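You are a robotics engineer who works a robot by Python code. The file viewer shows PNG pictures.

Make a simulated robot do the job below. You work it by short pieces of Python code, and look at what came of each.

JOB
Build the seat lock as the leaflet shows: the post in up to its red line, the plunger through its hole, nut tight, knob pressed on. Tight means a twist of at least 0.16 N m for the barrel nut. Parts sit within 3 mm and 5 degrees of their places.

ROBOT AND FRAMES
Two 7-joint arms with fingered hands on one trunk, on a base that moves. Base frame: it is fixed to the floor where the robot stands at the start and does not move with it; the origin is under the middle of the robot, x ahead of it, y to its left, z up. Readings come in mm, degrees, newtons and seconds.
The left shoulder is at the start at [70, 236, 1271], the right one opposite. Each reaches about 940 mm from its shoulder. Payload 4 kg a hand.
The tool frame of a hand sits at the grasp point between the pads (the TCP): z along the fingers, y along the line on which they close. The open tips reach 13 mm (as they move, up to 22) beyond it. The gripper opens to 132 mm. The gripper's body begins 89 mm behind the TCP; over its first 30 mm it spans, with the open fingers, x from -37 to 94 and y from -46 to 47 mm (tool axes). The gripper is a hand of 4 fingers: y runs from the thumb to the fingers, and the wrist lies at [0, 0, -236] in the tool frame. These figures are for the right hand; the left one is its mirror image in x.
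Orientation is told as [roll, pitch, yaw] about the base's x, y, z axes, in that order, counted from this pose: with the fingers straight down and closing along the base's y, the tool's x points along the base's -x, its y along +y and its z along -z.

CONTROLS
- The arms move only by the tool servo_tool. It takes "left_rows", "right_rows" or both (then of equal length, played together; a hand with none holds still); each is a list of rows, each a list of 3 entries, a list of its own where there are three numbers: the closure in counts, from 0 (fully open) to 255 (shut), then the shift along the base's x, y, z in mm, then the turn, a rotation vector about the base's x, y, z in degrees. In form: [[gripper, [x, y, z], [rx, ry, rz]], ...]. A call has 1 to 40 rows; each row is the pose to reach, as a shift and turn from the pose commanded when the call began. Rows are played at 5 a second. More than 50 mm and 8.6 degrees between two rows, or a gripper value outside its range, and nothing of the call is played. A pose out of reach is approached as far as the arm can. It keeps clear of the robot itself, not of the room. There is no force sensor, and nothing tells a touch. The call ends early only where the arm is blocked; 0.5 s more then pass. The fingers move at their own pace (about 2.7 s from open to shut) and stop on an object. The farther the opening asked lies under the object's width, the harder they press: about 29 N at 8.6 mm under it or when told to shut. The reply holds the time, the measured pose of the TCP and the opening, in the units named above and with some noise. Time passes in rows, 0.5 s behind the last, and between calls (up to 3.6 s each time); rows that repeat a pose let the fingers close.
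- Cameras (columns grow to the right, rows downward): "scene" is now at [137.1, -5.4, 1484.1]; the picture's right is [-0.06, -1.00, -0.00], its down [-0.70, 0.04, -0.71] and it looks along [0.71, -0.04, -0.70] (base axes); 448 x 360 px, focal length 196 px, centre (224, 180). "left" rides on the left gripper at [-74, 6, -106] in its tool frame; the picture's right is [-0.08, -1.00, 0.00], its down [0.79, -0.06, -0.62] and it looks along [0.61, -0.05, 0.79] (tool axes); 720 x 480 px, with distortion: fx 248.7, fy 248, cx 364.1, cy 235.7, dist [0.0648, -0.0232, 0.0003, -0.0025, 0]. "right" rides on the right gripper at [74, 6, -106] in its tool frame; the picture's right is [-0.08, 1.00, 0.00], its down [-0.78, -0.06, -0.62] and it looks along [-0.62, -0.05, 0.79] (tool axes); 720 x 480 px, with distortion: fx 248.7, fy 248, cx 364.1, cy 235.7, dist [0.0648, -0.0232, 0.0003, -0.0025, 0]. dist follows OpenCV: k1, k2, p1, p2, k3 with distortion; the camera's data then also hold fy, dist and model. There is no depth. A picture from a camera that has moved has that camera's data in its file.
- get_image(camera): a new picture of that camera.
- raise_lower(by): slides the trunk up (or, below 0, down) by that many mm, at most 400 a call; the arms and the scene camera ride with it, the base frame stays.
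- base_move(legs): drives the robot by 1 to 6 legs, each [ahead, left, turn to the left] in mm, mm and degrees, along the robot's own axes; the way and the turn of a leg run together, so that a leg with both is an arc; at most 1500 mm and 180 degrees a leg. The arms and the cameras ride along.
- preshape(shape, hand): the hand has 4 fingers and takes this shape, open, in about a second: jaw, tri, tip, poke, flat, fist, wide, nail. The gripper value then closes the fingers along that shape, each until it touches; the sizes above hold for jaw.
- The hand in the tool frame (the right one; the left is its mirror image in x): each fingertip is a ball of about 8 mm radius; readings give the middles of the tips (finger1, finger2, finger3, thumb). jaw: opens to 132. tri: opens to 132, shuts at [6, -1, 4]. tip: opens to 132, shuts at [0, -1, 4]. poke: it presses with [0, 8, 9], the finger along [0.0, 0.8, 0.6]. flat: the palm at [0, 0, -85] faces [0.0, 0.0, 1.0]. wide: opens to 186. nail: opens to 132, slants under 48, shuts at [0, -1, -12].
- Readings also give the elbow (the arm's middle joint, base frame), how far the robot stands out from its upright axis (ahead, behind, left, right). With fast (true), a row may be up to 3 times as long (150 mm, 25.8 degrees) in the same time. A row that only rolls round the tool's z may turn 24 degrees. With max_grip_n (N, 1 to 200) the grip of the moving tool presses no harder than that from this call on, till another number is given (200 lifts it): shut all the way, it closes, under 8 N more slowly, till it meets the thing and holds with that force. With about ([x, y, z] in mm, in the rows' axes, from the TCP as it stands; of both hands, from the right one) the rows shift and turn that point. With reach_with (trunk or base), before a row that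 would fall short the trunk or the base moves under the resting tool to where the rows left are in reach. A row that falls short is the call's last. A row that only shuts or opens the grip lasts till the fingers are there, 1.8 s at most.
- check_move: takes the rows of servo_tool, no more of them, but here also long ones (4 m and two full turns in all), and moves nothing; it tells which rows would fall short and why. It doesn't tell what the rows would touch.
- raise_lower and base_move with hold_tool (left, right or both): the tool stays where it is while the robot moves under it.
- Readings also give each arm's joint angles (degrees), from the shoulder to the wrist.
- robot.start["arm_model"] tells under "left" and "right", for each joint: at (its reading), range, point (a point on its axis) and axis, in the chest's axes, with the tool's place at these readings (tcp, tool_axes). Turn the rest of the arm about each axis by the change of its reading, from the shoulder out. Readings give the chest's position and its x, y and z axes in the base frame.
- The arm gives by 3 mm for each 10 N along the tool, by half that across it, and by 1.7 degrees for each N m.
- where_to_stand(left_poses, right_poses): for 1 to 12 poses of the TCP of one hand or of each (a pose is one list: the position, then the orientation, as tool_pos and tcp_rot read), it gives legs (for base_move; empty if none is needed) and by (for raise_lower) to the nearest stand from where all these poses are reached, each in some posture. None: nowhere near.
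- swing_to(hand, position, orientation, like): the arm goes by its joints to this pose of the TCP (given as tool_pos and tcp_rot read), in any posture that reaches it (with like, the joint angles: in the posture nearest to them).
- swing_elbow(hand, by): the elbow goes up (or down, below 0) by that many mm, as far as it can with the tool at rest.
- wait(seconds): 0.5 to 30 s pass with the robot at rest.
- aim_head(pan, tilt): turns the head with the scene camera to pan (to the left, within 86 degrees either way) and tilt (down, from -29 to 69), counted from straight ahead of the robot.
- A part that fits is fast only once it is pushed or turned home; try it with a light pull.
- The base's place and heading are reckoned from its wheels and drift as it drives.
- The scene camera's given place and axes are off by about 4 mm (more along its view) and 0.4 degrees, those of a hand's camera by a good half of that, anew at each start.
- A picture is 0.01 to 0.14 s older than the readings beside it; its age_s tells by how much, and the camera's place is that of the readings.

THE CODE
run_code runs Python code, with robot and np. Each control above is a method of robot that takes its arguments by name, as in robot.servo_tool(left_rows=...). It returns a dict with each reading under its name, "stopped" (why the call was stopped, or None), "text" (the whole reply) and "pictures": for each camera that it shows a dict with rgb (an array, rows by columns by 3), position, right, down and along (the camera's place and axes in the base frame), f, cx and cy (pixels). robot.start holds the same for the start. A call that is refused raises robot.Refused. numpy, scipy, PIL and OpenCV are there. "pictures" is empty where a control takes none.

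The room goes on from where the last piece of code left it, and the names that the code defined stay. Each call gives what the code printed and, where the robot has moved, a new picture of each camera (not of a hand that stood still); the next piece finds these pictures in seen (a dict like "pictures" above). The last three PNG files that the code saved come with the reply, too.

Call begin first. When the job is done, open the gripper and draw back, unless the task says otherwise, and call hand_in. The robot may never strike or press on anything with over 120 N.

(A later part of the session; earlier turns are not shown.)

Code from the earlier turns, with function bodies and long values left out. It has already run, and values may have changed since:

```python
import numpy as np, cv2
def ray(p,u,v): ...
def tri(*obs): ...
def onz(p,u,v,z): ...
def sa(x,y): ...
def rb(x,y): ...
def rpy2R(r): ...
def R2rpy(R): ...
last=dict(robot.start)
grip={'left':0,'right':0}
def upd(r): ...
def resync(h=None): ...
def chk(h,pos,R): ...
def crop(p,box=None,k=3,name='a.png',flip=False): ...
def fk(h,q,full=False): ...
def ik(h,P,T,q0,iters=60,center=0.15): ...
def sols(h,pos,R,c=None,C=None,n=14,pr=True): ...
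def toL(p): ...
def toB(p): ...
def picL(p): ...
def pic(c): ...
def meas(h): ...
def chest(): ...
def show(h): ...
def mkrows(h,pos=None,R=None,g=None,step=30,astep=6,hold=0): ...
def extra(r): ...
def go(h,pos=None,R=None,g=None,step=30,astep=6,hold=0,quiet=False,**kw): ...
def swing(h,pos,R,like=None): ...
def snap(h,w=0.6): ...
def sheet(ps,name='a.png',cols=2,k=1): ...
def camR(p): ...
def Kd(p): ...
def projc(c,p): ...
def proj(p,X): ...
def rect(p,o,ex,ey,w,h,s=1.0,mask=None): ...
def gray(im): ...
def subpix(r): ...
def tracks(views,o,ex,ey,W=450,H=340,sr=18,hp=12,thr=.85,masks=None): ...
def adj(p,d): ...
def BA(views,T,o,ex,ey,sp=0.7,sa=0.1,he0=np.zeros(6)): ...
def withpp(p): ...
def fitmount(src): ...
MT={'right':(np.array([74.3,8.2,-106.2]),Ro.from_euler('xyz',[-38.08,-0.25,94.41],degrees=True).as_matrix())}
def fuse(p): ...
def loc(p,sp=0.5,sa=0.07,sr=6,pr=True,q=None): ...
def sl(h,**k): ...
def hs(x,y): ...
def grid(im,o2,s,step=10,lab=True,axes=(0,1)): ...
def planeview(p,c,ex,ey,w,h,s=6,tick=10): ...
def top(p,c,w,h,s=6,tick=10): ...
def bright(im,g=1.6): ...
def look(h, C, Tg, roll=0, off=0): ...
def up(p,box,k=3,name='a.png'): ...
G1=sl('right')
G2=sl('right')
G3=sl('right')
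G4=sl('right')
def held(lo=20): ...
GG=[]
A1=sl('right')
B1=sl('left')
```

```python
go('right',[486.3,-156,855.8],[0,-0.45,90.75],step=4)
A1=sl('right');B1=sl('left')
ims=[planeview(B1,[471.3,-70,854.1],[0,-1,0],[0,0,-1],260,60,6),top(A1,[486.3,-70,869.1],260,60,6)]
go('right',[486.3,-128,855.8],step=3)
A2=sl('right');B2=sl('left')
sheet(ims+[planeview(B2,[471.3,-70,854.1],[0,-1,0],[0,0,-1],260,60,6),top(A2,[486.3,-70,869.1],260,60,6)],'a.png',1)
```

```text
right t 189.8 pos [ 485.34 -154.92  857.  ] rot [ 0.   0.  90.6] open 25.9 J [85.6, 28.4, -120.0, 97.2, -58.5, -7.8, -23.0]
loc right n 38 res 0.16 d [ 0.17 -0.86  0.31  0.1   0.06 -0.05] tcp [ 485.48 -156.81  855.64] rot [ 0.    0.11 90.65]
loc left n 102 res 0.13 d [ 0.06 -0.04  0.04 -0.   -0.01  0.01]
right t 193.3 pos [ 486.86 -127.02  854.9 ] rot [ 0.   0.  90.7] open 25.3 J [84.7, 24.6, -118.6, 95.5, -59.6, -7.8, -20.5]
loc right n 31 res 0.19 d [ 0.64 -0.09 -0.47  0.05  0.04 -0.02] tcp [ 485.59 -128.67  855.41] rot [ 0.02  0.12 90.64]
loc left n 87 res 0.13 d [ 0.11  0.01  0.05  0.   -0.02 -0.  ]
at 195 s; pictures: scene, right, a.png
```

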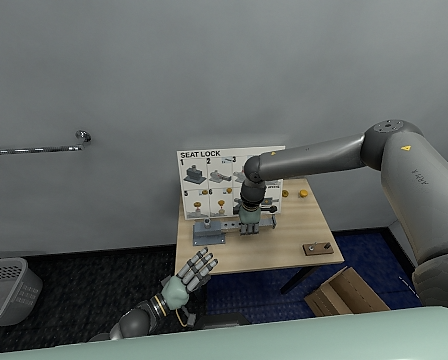

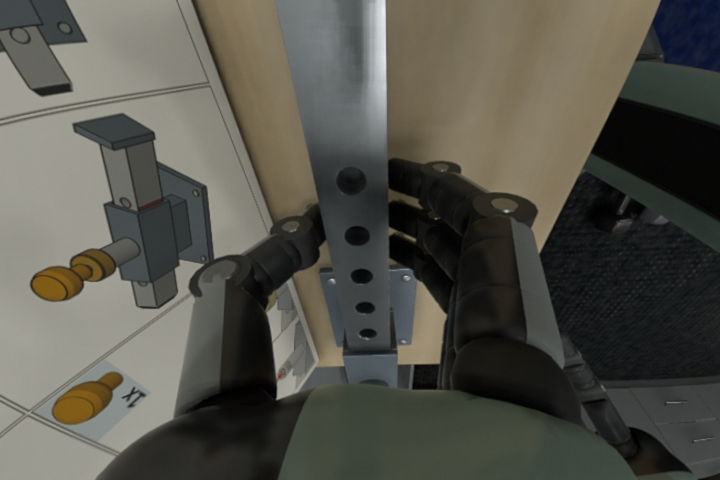

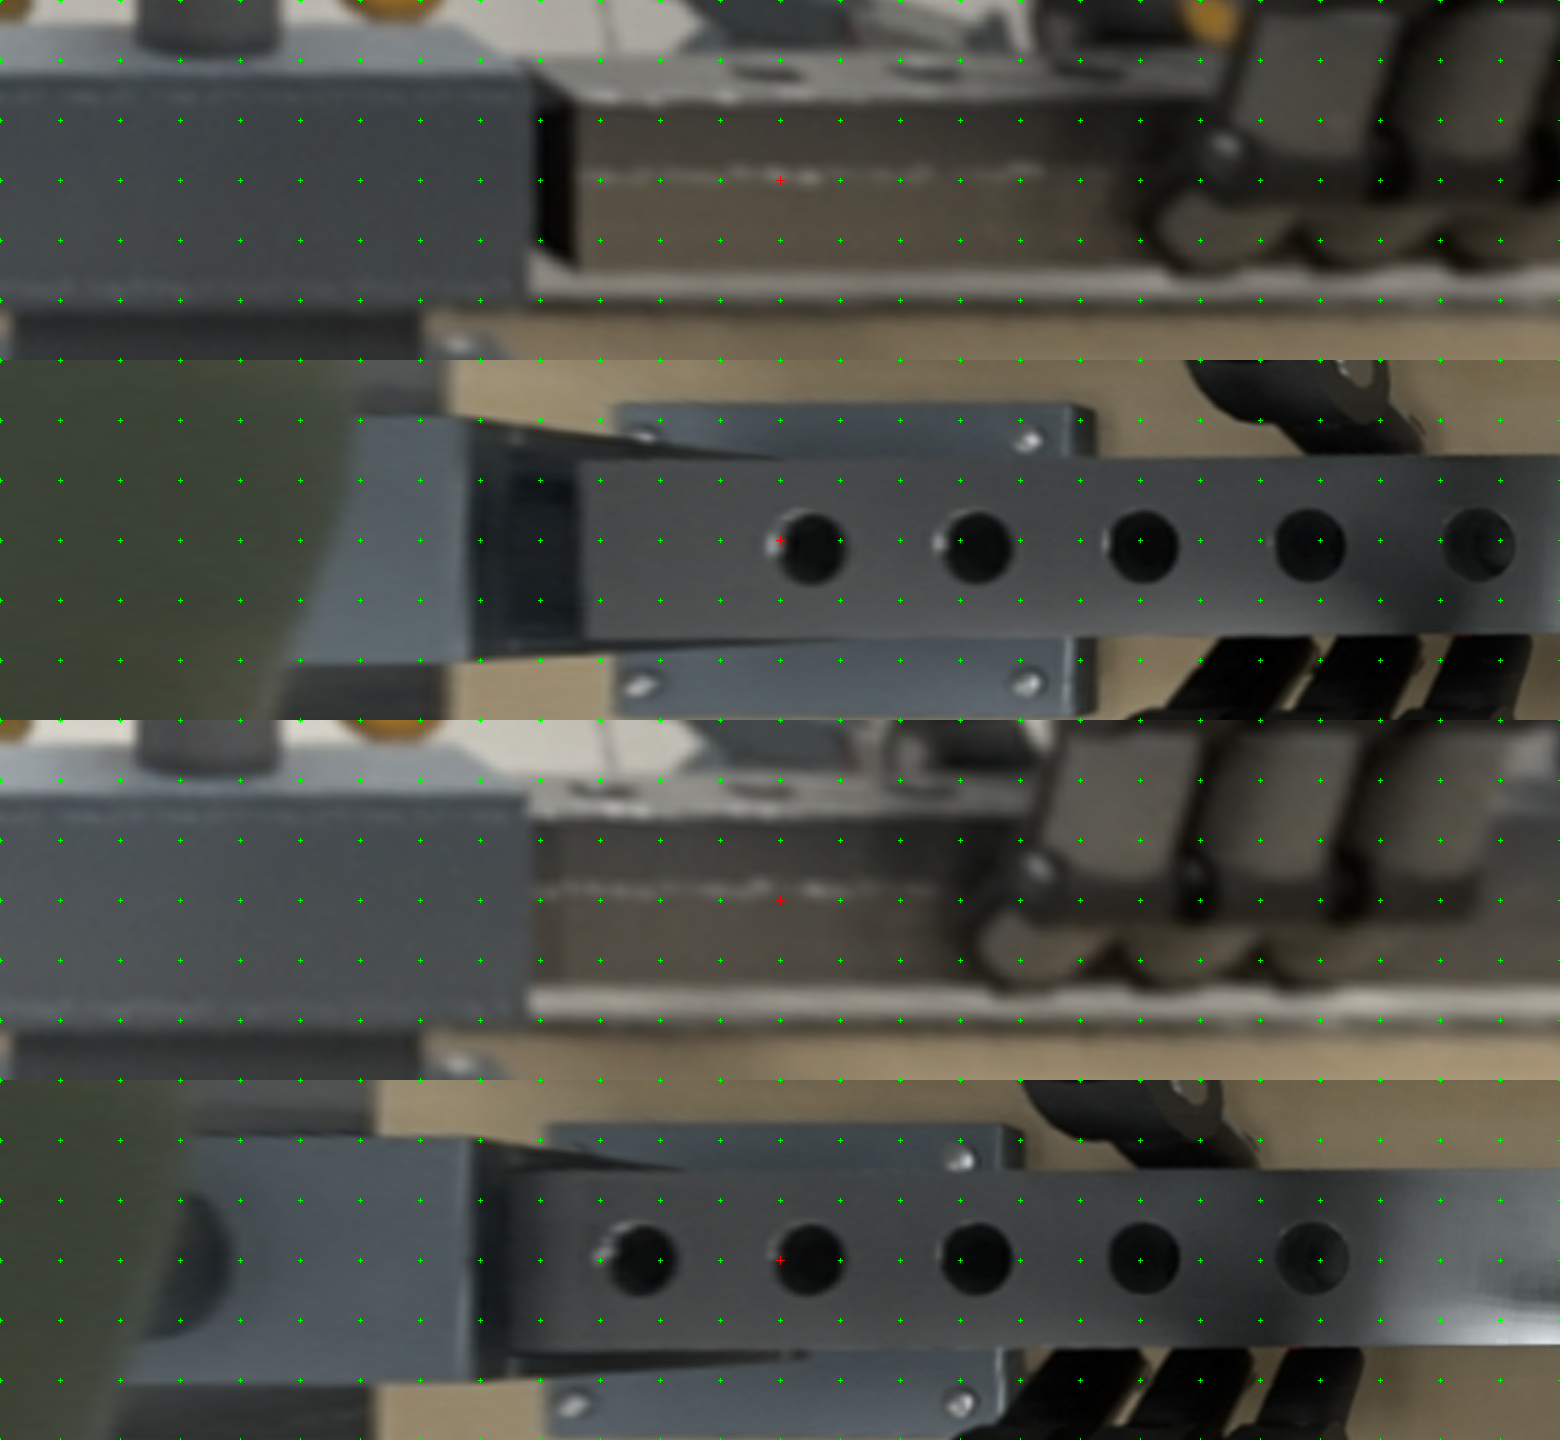

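```python
go('right',[487,-96,855.8],[0,-0.45,90.6],step=4)
A1=sl('right')
if held(): go('right',[487,-66,855.8],step=4)
A2=sl('right');B2=sl('left')
sheet([top(A1,[486.3,-70,869.1],260,60,6),planeview(B2,[471.3,-70,854.1],[0,-1,0],[0,0,-1],260,60,6),top(A2,[486.3,-70,869.1],260,60,6)],'a.png',1)
```

```text
right t 196.7 pos [486.25 -94.77 855.  ] rot [-0.1 -0.5 90.2] open 25.1 J [83.7, 20.5, -117.1, 93.2, -60.5, -7.4, -18.2]
loc right n 20 res 0.16 d [ 0.21 -0.86 -1.46  0.11  0.05 -0.03] tcp [486.59 -96.85 854.98] rot [-0.03 -0.34 90.35]
right t 199.7 pos [487.41 -65.1  855.3 ] rot [-0.1 -0.5 90.1] open 25.1 J [82.9, 16.3, -115.9, 90.7, -61.7, -7.2, -16.0]
loc right n 17 res 0.17 d [ 0.31 -1.11 -1.23  0.14  0.   -0.04] tcp [485.9  -66.88 856.2 ] rot [ 0.13 -0.21 90.23]
loc left n 56 res 0.13 d [ 0.76  0.49 -1.21 -0.03  0.02 -0.06]
at 201 s; pictures: scene, right, a.png
```

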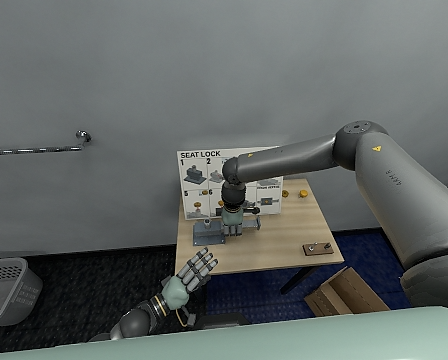

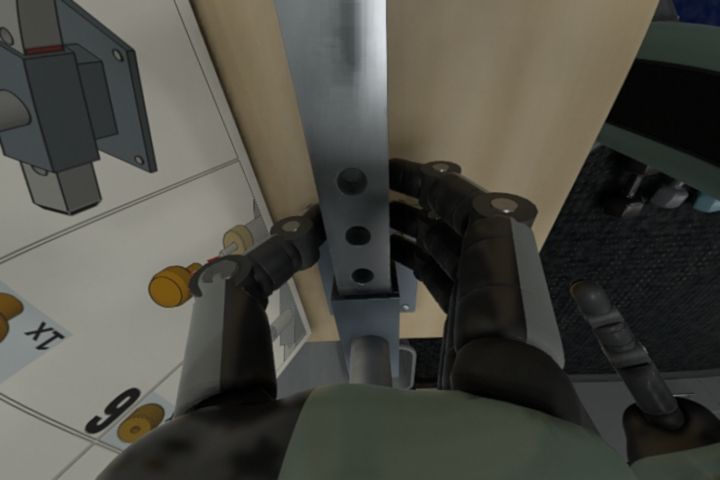

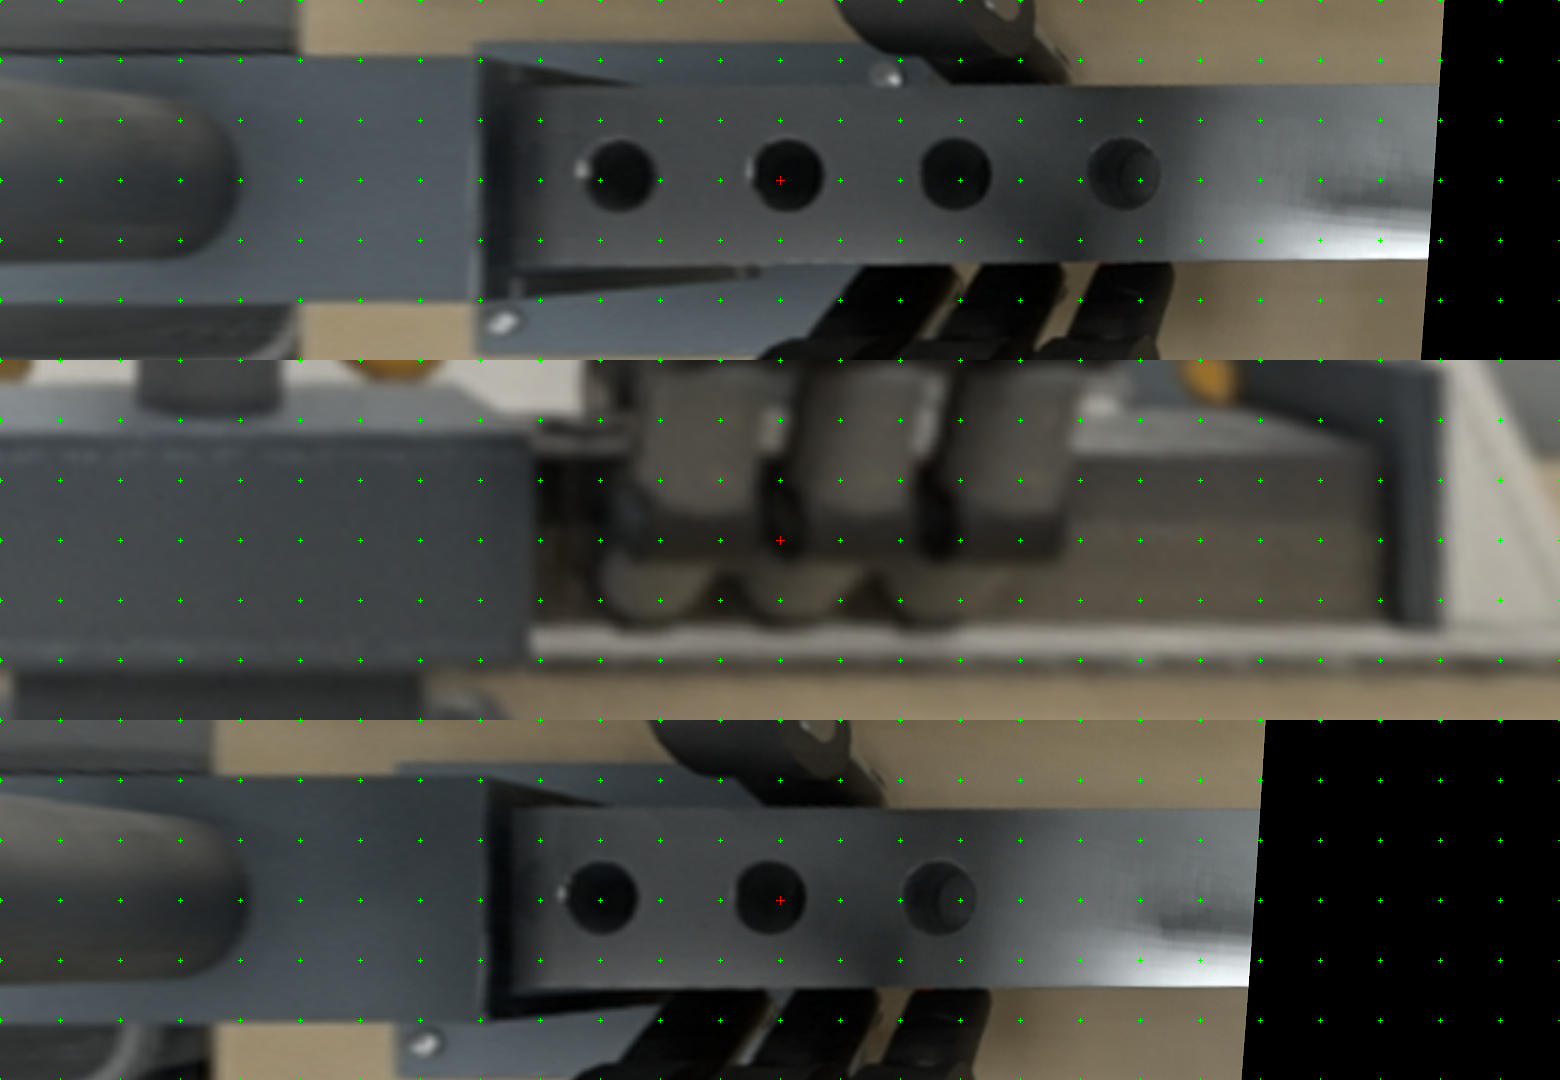

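```python
go('right',g=160,hold=2)
go('right',[487,-130,855.8],step=10)
A1=sl('right');B1=sl('left')
sheet([top(A1,[486.3,-70,869.1],260,60,6),planeview(B1,[471.3,-70,854.1],[0,-1,0],[0,0,-1],260,60,6)],'a.png',1)
```

```text
right t 202.7 pos [486.98 -64.48 856.8 ] rot [-0.1 -0.5 90.1] open 48.3 J [83.5, 16.1, -116.9, 90.9, -60.9, -6.7, -15.7]
right t 204.5 pos [ 486.62 -130.24  855.1 ] rot [-0.1 -0.6 90.1] open 48.3 J [84.5, 25.4, -118.6, 95.6, -59.1, -7.8, -21.0]
loc right n 34 res 0.17 d [-0.24 -0.74 -0.06  0.1   0.05 -0.05] tcp [ 485.89 -131.57  855.22] rot [-0.03 -0.35 90.21]
loc left n 87 res 0.13 d [ 0.83  0.49 -0.96 -0.05  0.02 -0.05]
at 206 s; pictures: scene, right, a.png
```

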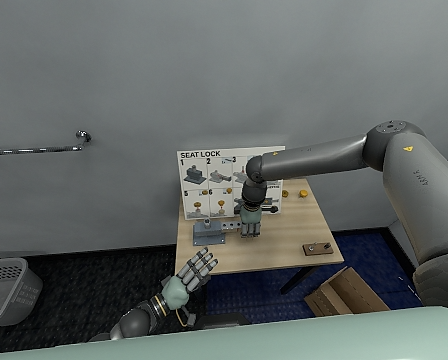

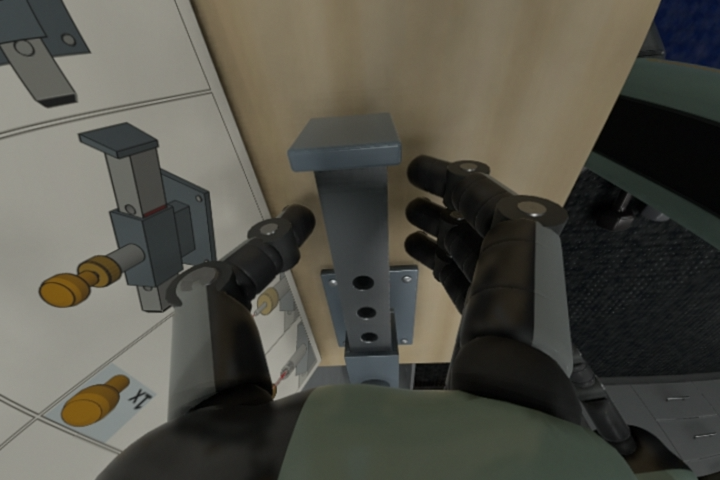

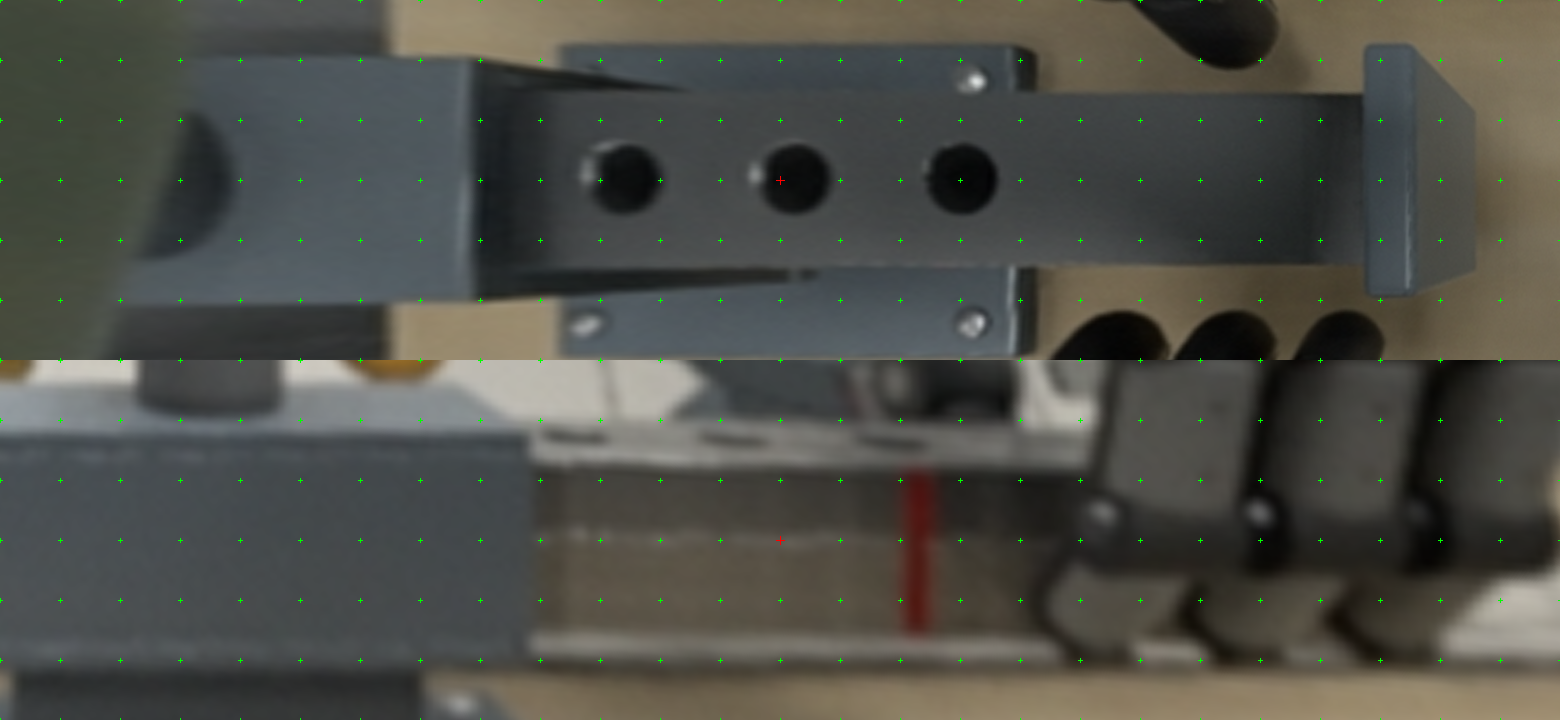

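```python
go('right',[486.8,-131,854],[0,-1.4,90.5],step=4)
go('right',g=255,hold=2)
go('right',[486.8,-128,856.3],[0,-0.3,90.5],step=2)
go('right',[486.8,-73,856.3],step=4)
A1=sl('right');B1=sl('left')
sheet([top(A1,[486.3,-20,869.1],260,60,6),planeview(B1,[471.3,-20,854.1],[0,-1,0],[0,0,-1],260,60,6)],'a.png',1)
```

```text
right t 206.4 pos [ 486.32 -131.73  854.7 ] rot [ 0.  -1.2 90.2] open 48.3 J [84.3, 26.1, -118.5, 95.7, -58.3, -7.7, -21.7]
right t 208.1 pos [ 486.52 -132.2   854.3 ] rot [ 0.1 -1.2 90.2] open 25.8 J [84.3, 26.2, -118.5, 95.6, -58.3, -7.6, -21.8]
right t 209.3 pos [ 484.63 -127.59  855.5 ] rot [-0.2 -0.2 90.3] open 25.8 J [84.4, 25.1, -118.4, 95.6, -59.5, -8.0, -20.5]
right t 213.0 pos [486.36 -72.78 857.2 ] rot [-0.2 -0.2 90.3] open 25.8 J [84.1, 17.1, -117.2, 92.0, -61.0, -6.7, -15.7]
loc right n 16 res 0.15 d [-0.26 -1.03 -0.29  0.12  0.02  0.  ] tcp [486.08 -74.75 856.18] rot [-0.08 -0.13 90.21]
loc left n 61 res 0.12 d [ 0.68  0.6  -1.39 -0.03  0.04 -0.06]
at 214 s; pictures: scene, right, a.png
```

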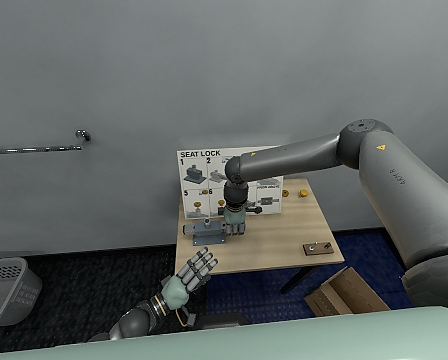

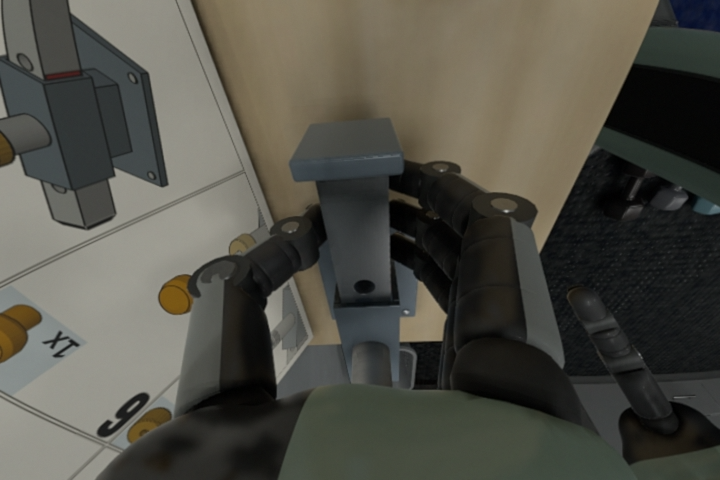

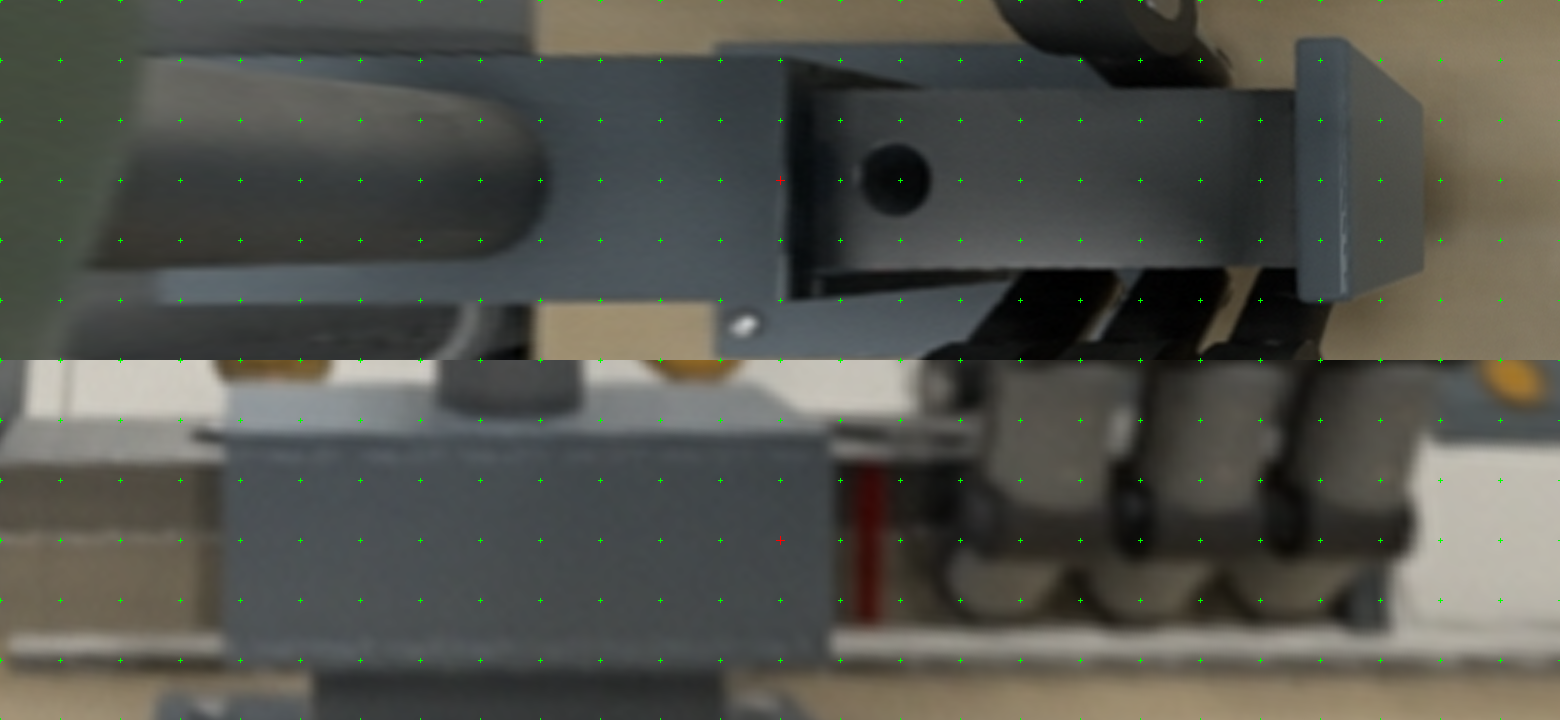

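```python
go('right',[486.8,-67.1,856.0],step=1.5)
B1=sl('left')
go('right',g=160,hold=2)
go('right',[486.8,-67.1,945],step=15)
B2=sl('left')
# camera straight over the barrel
Rt=rpy2R([0,0,90]);go('right',np.array([486.1,23.1,1051])-Rt@MT['right'][0],Rt,g=60)
A1=sl('right')
sheet([planeview(b,[471.3,23,854.1],[0,-1,0],[0,0,-1],260,60,6) for b in(B1,B2)]+[top(A1,[486.3,23,869.1],260,60,6)],'a.png',1)
```

```text
right t 215.3 pos [486.51 -69.58 856.7 ] rot [-0.2 -0.2 90.3] open 25.8 J [83.9, 16.4, -117.0, 91.4, -61.1, -6.6, -15.5]
loc left n 61 res 0.12 d [ 0.74  0.57 -1.37 -0.02  0.04 -0.06]
right t 217.7 pos [487.82 -67.06 856.9 ] rot [-0.2 -0.2 90.3] open 50.1 J [83.9, 16.3, -117.0, 91.2, -61.1, -6.6, -15.5]
right t 219.3 pos [487.18 -67.4  944.6 ] rot [-0.3 -0.3 90.3] open 50.1 J [92.1, 19.7, -111.2, 100.3, -69.1, -1.9, -10.2]
loc left n 83 res 0.13 d [ 0.79  0.63 -1.23 -0.02  0.02 -0.06]
right t 221.7 pos [493.54  99.22 943.9 ] rot [-0.1  0.3 89.7] open 98.0 J [89.1, -7.5, -108.8, 74.6, -72.0, 3.8, -6.8]
loc right n 20 res 0.18 d [ 0.42 -0.98 -0.24  0.03  0.01  0.1 ] tcp [492.2   97.29 943.29] rot [ 0.01  0.38 89.68]
at 222 s; pictures: scene, right, a.png
```

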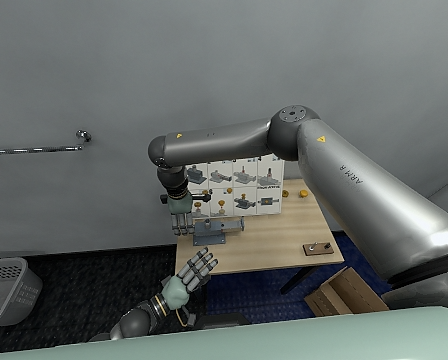

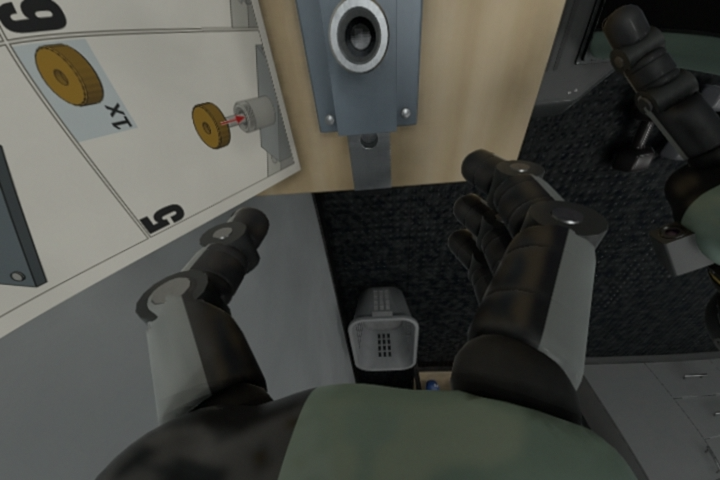

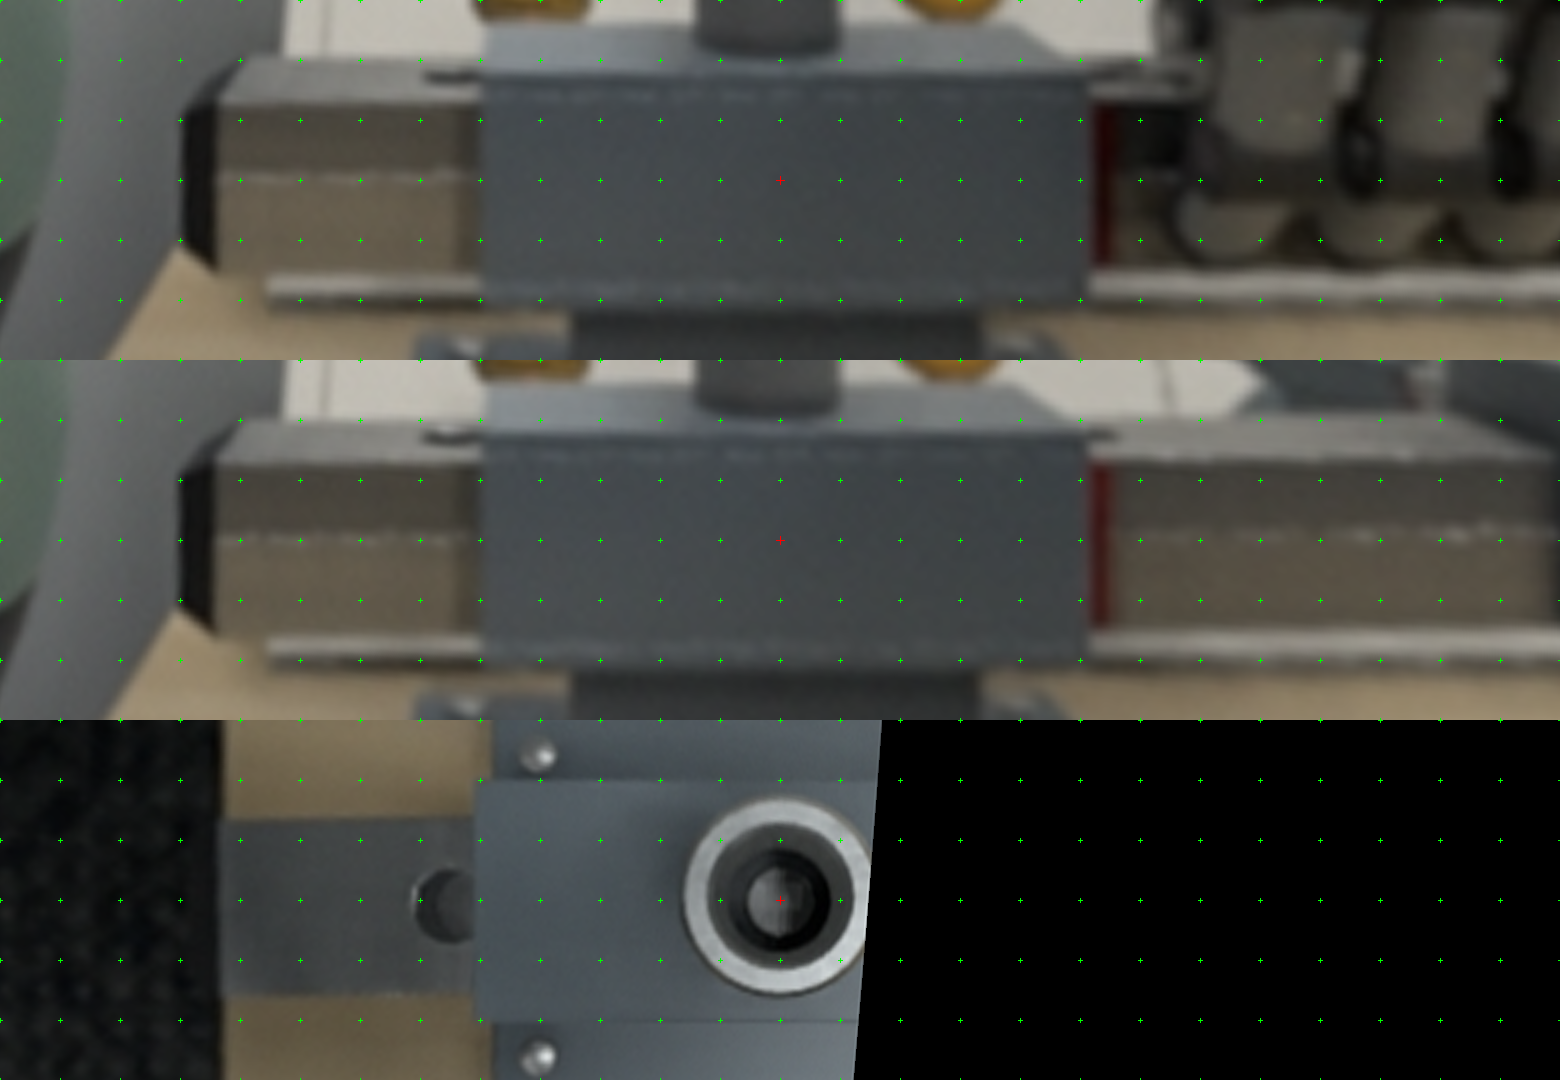

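```python
print(A1['position'])
acc=[pic('right')['rgb'].astype(float) for i in range(6)]
A1m=dict(A1);A1m['rgb']=np.mean(acc,0).astype(np.float32)
def gam(im,g=0.5): return (255*np.clip(np.array(im,float)/255,0,1)**g).astype(np.uint8)
sheet([gam(top(A1m,[486.3,23,869.],40,40,20,5)),gam(top(A1m,[486.3,23,912],40,40,20,5))],'a.png',2)
```

```text
[ 483.6    23.75 1049.98]
at 222 s; pictures: a.png
```

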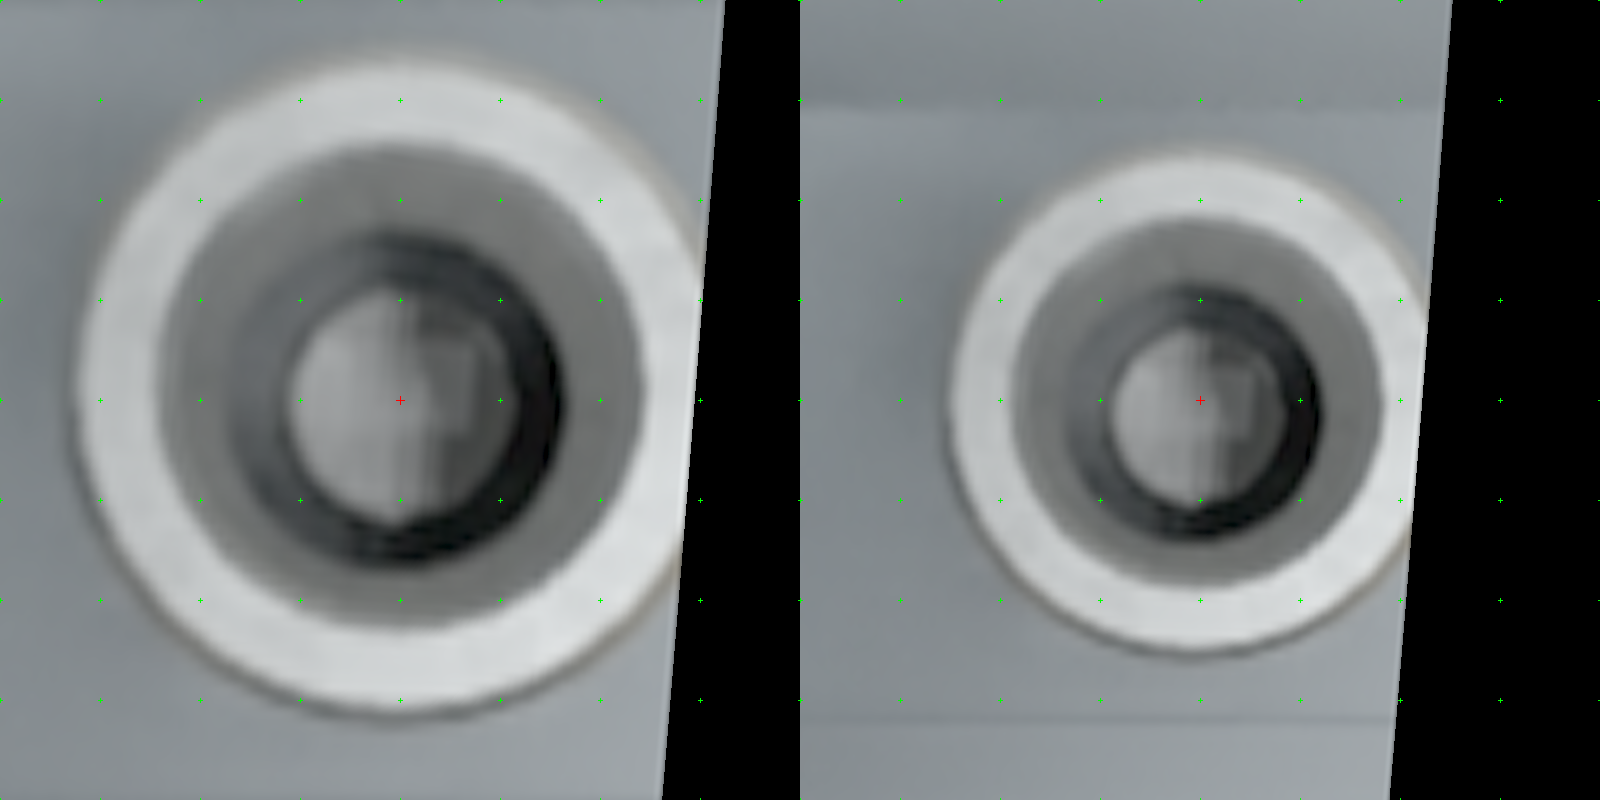

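```python
go('right',[480,60,985],g=0)
go('right',[400,-340,950],[0,0,90],step=35)
PV=[]
for p,o in [([385,-370,915],[0,0,90]),([385,-395,915],[0,0,0]),([385,-385,915],[0,0,-70]),([385,-395,905],[0,-25,0])]:
    r=go('right',p,o,astep=8)
    if r['bad']: break
    PV.append(sl('right'))
sheet([p['rgb'][20:320,210:510] for p in PV],'b.png',2,2.5)
```

```text
right t 223.2 pos [480.31  61.83 984.7 ] rot [-0.2  0.2 89.7] open 126.2 J [97.3, -0.8, -110.6, 88.8, -69.6, 7.4, -0.1]
right t 226.8 pos [ 400.64 -338.73  951.  ] rot [-0.1  0.2 89.7] open 131.5 J [103.2, 65.8, -125.5, 122.6, -67.3, -8.0, -36.1]
right t 228.0 pos [ 384.23 -367.8   916.2 ] rot [-0.1  0.2 89.7] open 131.5 J [97.2, 70.8, -124.9, 120.2, -64.3, -11.8, -43.7]
loc right n 29 res 0.05 d [ 0.19 -0.64 -0.2   0.02  0.05  0.04] tcp [ 384.31 -368.89  915.16] rot [ 0.02  0.3  89.68]
right t 231.4 pos [ 384.89 -394.43  915.5 ] rot [-0.1  0.2 -0.3] open 131.5 J [92.3, 74.9, -118.4, 117.2, -66.4, -11.0, 40.3]
loc right n 35 res 0.12 d [ 0.15 -0.05  0.07  0.08 -0.01 -0.02] tcp [ 384.87 -395.6   915.19] rot [-0.03  0.37 -0.3 ]
right t 234.1 pos [ 384.92 -383.8   915.3 ] rot [ -0.3   0.1 -70.4] open 131.5 J [90.2, 74.0, -115.7, 118.2, -67.4, -11.5, 112.4]
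loc right n 0 res 0.00 d [0. 0. 0. 0. 0. 0.] tcp [ 384.52 -384.45  915.54] rot [ -0.4    0.12 -70.35]
right t 237.2 pos [ 383.47 -395.44  904.7 ] rot [ -0.2 -25.    0. ] open 131.5 J [79.4, 92.3, -120.0, 129.9, -30.3, -34.8, 17.1]
loc right n 70 res 0.07 d [-0.27  0.05 -0.03  0.04 -0.04 -0.02] tcp [ 384.01 -395.52  905.01] rot [ -0.13 -24.88  -0.29]
at 238 s; pictures: scene, right, b.png
```

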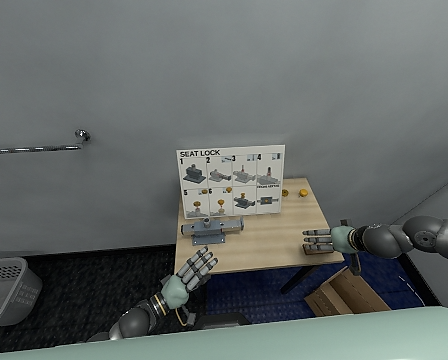

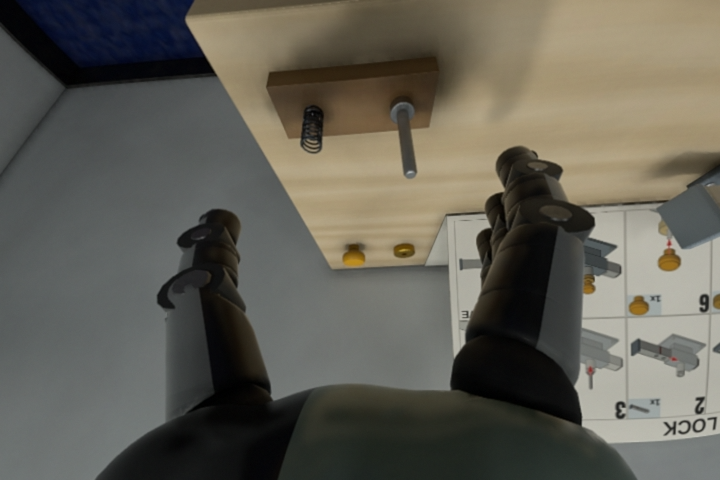

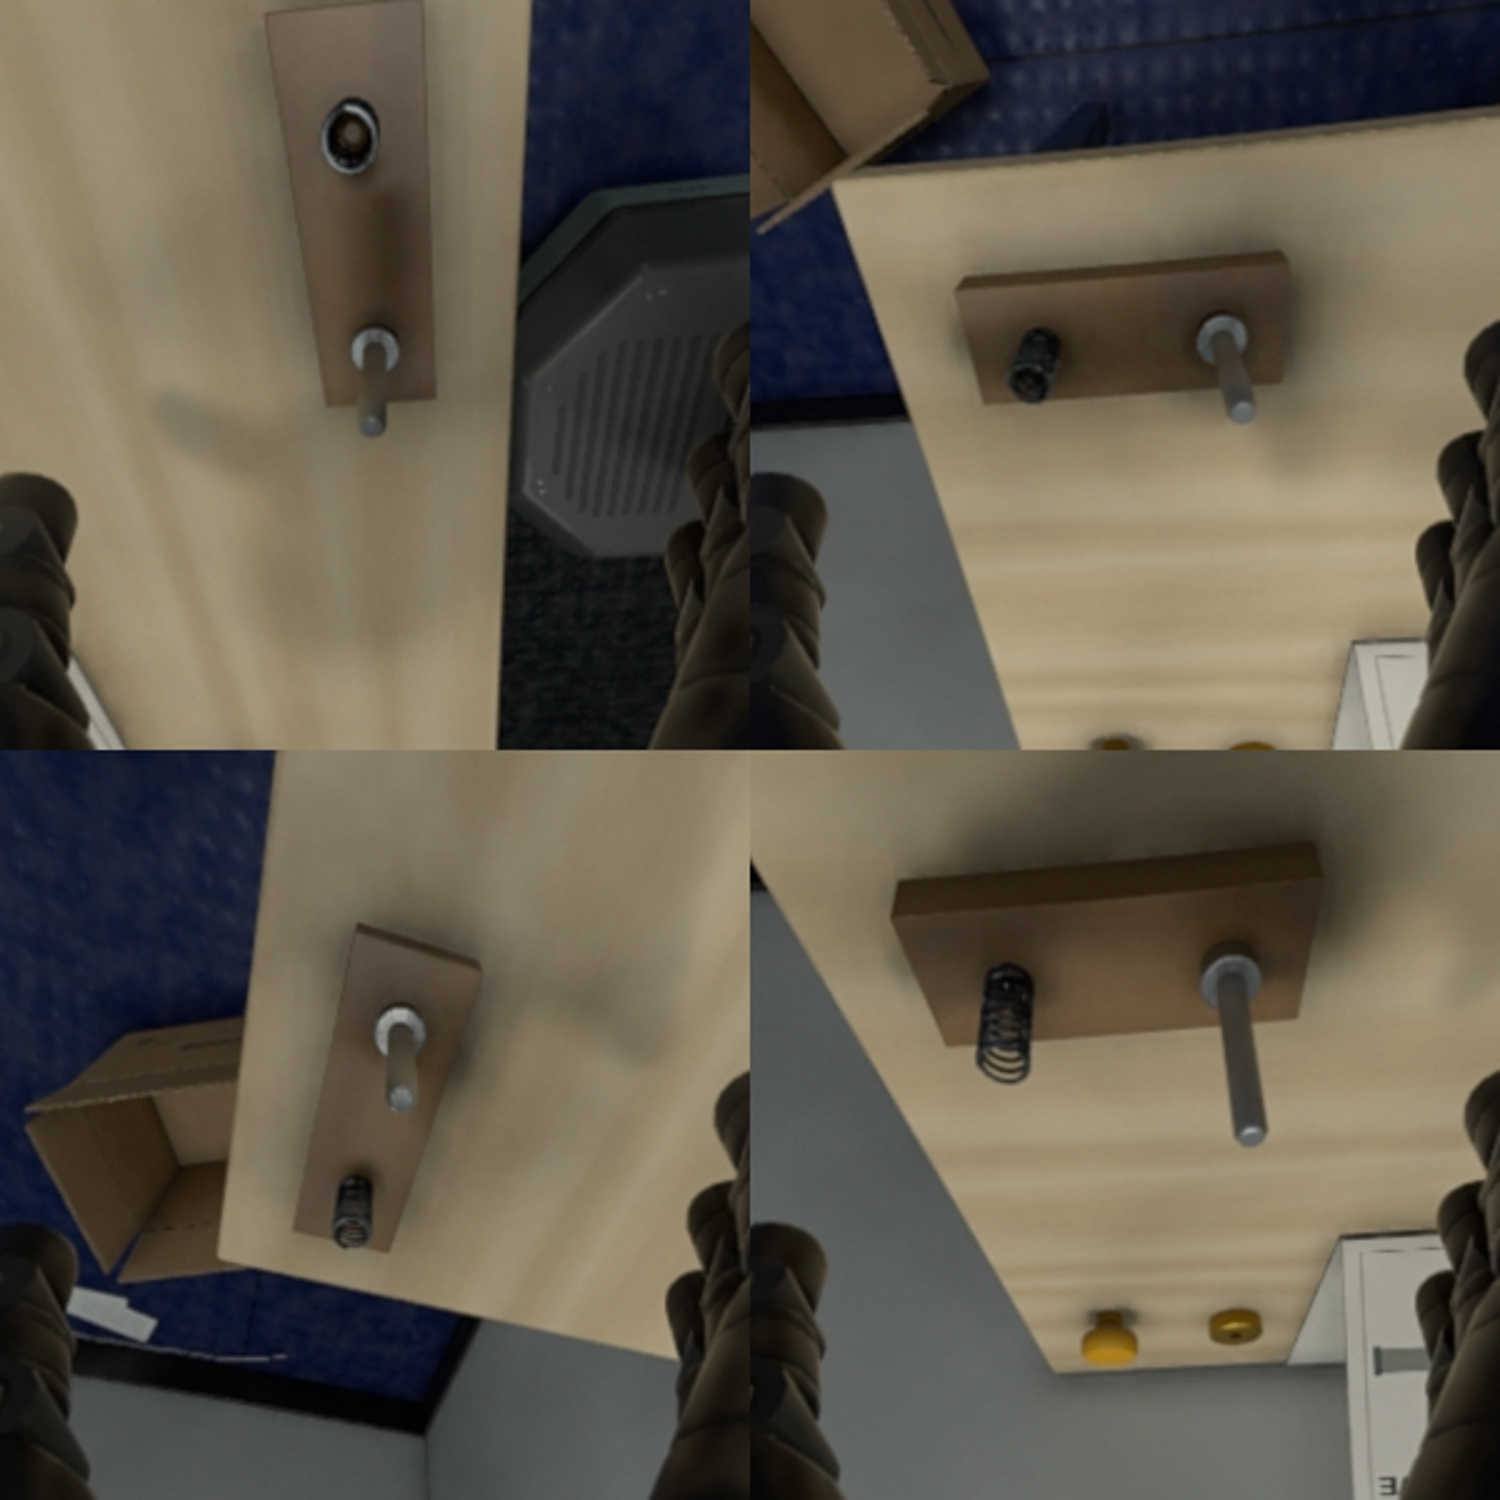

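```python
def sh4(views,x,y):
    i=int(x//750)+2*int(y//750);return (views[i],(x%750+.5)/2.5-.5+210,(y%750+.5)/2.5-.5+20)
for n,l in dict(ptop=[(373,425),(1243,411),(401,1099),(1251,1135)],collar=[(375,351),(1221,341),(400,1034),(1231,981)],stop=[(350,137),(1029,383),(350,1233),(1003,1061)],hold=[(436,399),(1291,265),(356,934),(1322,877)]).items():
    print(n,tri(*[sh4(PV,*a) for a in l]))
def side(p,c,w,h,s=8,tick=10):
    d=np.array(c,float)-p['position'];d[2]=0;d/=np.linalg.norm(d);return planeview(p,c,[d[1],-d[0],0],[0,0,-1],w,h,s,tick)
sheet([side(p,[386,-366,840],40,100,10) for p in(PV[3],G4)]+[side(p,[386,-424,840],40,100,10) for p in(PV[3],G4)],'a.png',4)
```

```text
ptop (array([ 385.6 , -366.05,  873.77]), [0.39, 0.32, 0.38, 0.11])
collar (array([ 385.97, -365.96,  821.46]), [0.27, 0.67, 0.61, 0.35])
stop (array([ 385.72, -426.09,  844.24]), [0.53, 0.64, 0.82, 0.38])
hold (array([ 366.38, -344.52,  814.86]), [0.02, 0.97, 0.39, 0.66])
at 238 s; pictures: a.png
```

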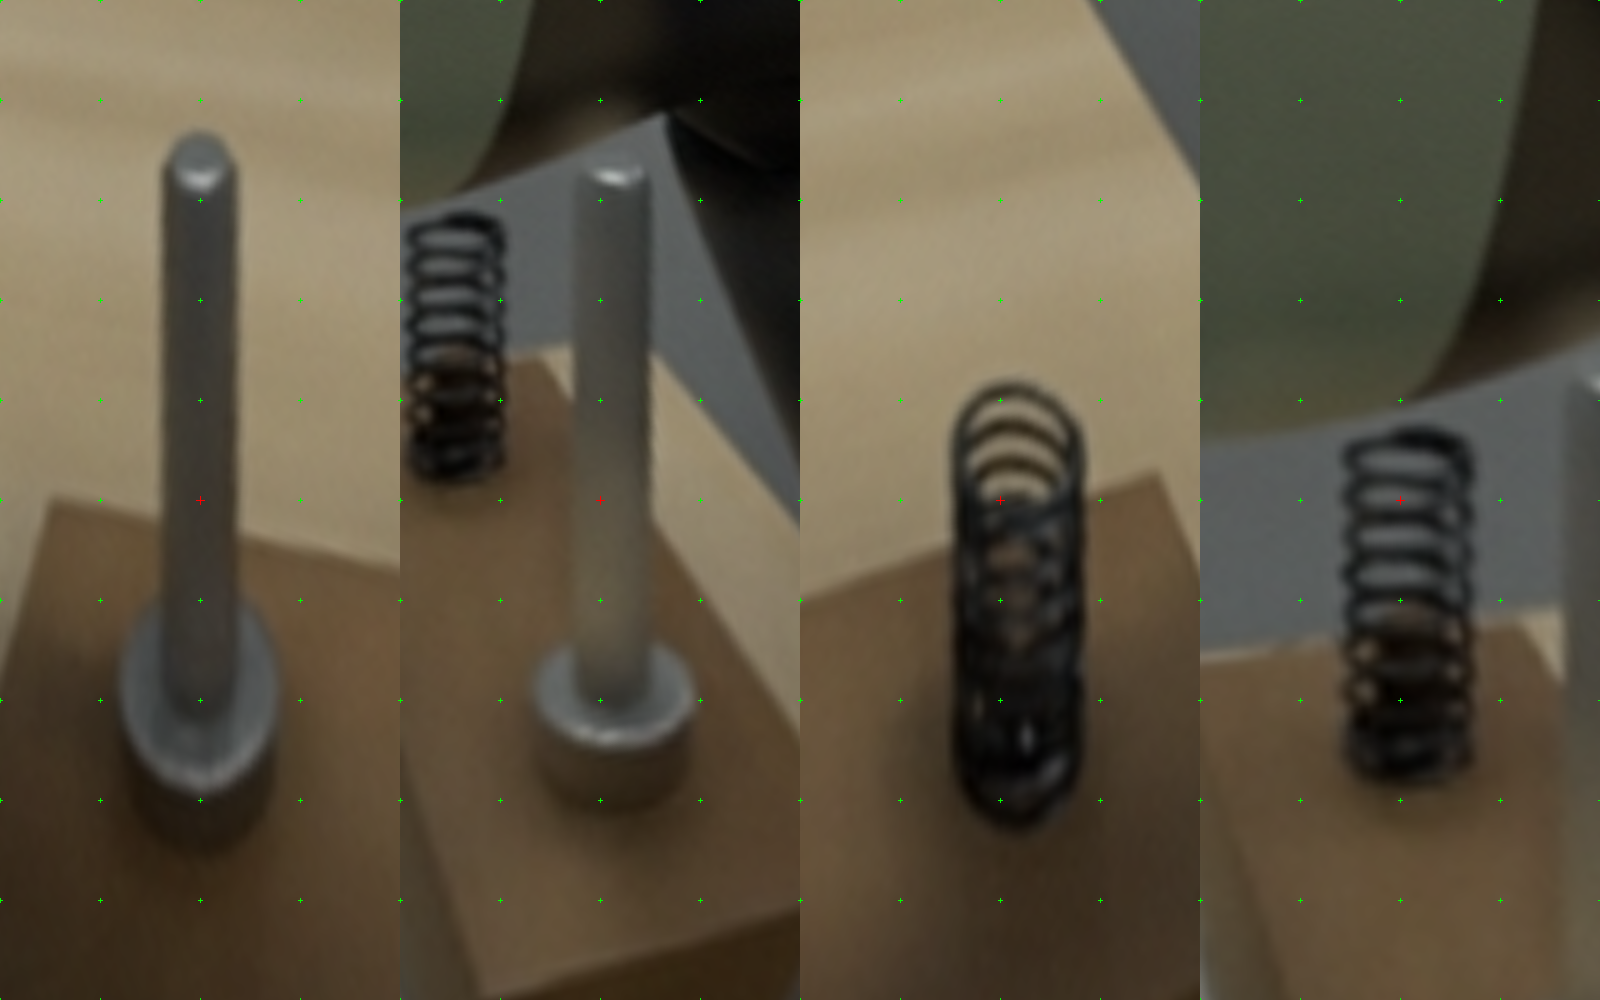

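```python
go('right',[386,-365,915],[0,-0.3,0.3])
upd(robot.preshape(shape='tip',hand='right'));grip['right']=0
go('right',g=195,hold=3)
go('right',[386.2,-365,872],step=8)
A1=sl('right');print(A1['tips'])
def toolview(p,z,w=50,h=50,s=12,c=(0,0),tick=5):
    R=p['Rv'];return planeview(p,p['tv']+R@np.array([c[0],c[1],z]),-R[:,1],R[:,0],w,h,s,tick)
sheet([toolview(A1,-1.8,70,50),bright(A1['rgb'][150:270,290:430].repeat(5,0).repeat(6,1))],'a.png',2)
```

```text
right t 239.2 pos [ 386.13 -364.64  915.8 ] rot [ 0.   0.  -0.2] open 131.5 J [86.8, 71.9, -112.9, 119.5, -67.5, -13.4, 45.4]
right t 243.0 pos [ 385.85 -364.8   915.8 ] rot [ 0.  -0.1 -0.2] open 30.6 J [86.8, 71.9, -112.9, 119.5, -67.4, -13.4, 45.3]
right t 244.6 pos [ 386.59 -363.93  871.2 ] rot [ 0.   0.  -0.1] open 31.0 J [81.0, 69.1, -114.3, 114.5, -60.8, -16.1, 42.1]
loc right n 21 res 0.11 d [ 0.19  0.14 -0.18  0.03  0.04  0.02] tcp [ 386.34 -364.71  871.93] rot [ 0.01 -0.   -0.2 ]
[[ 22.8 101.3 -11.5]
 [  0.3  23.6   5.5]
 [-22.5 100.9  -9.9]
 [ -0.1 -26.5   4.6]]
at 245 s; pictures: scene, right, a.png
```

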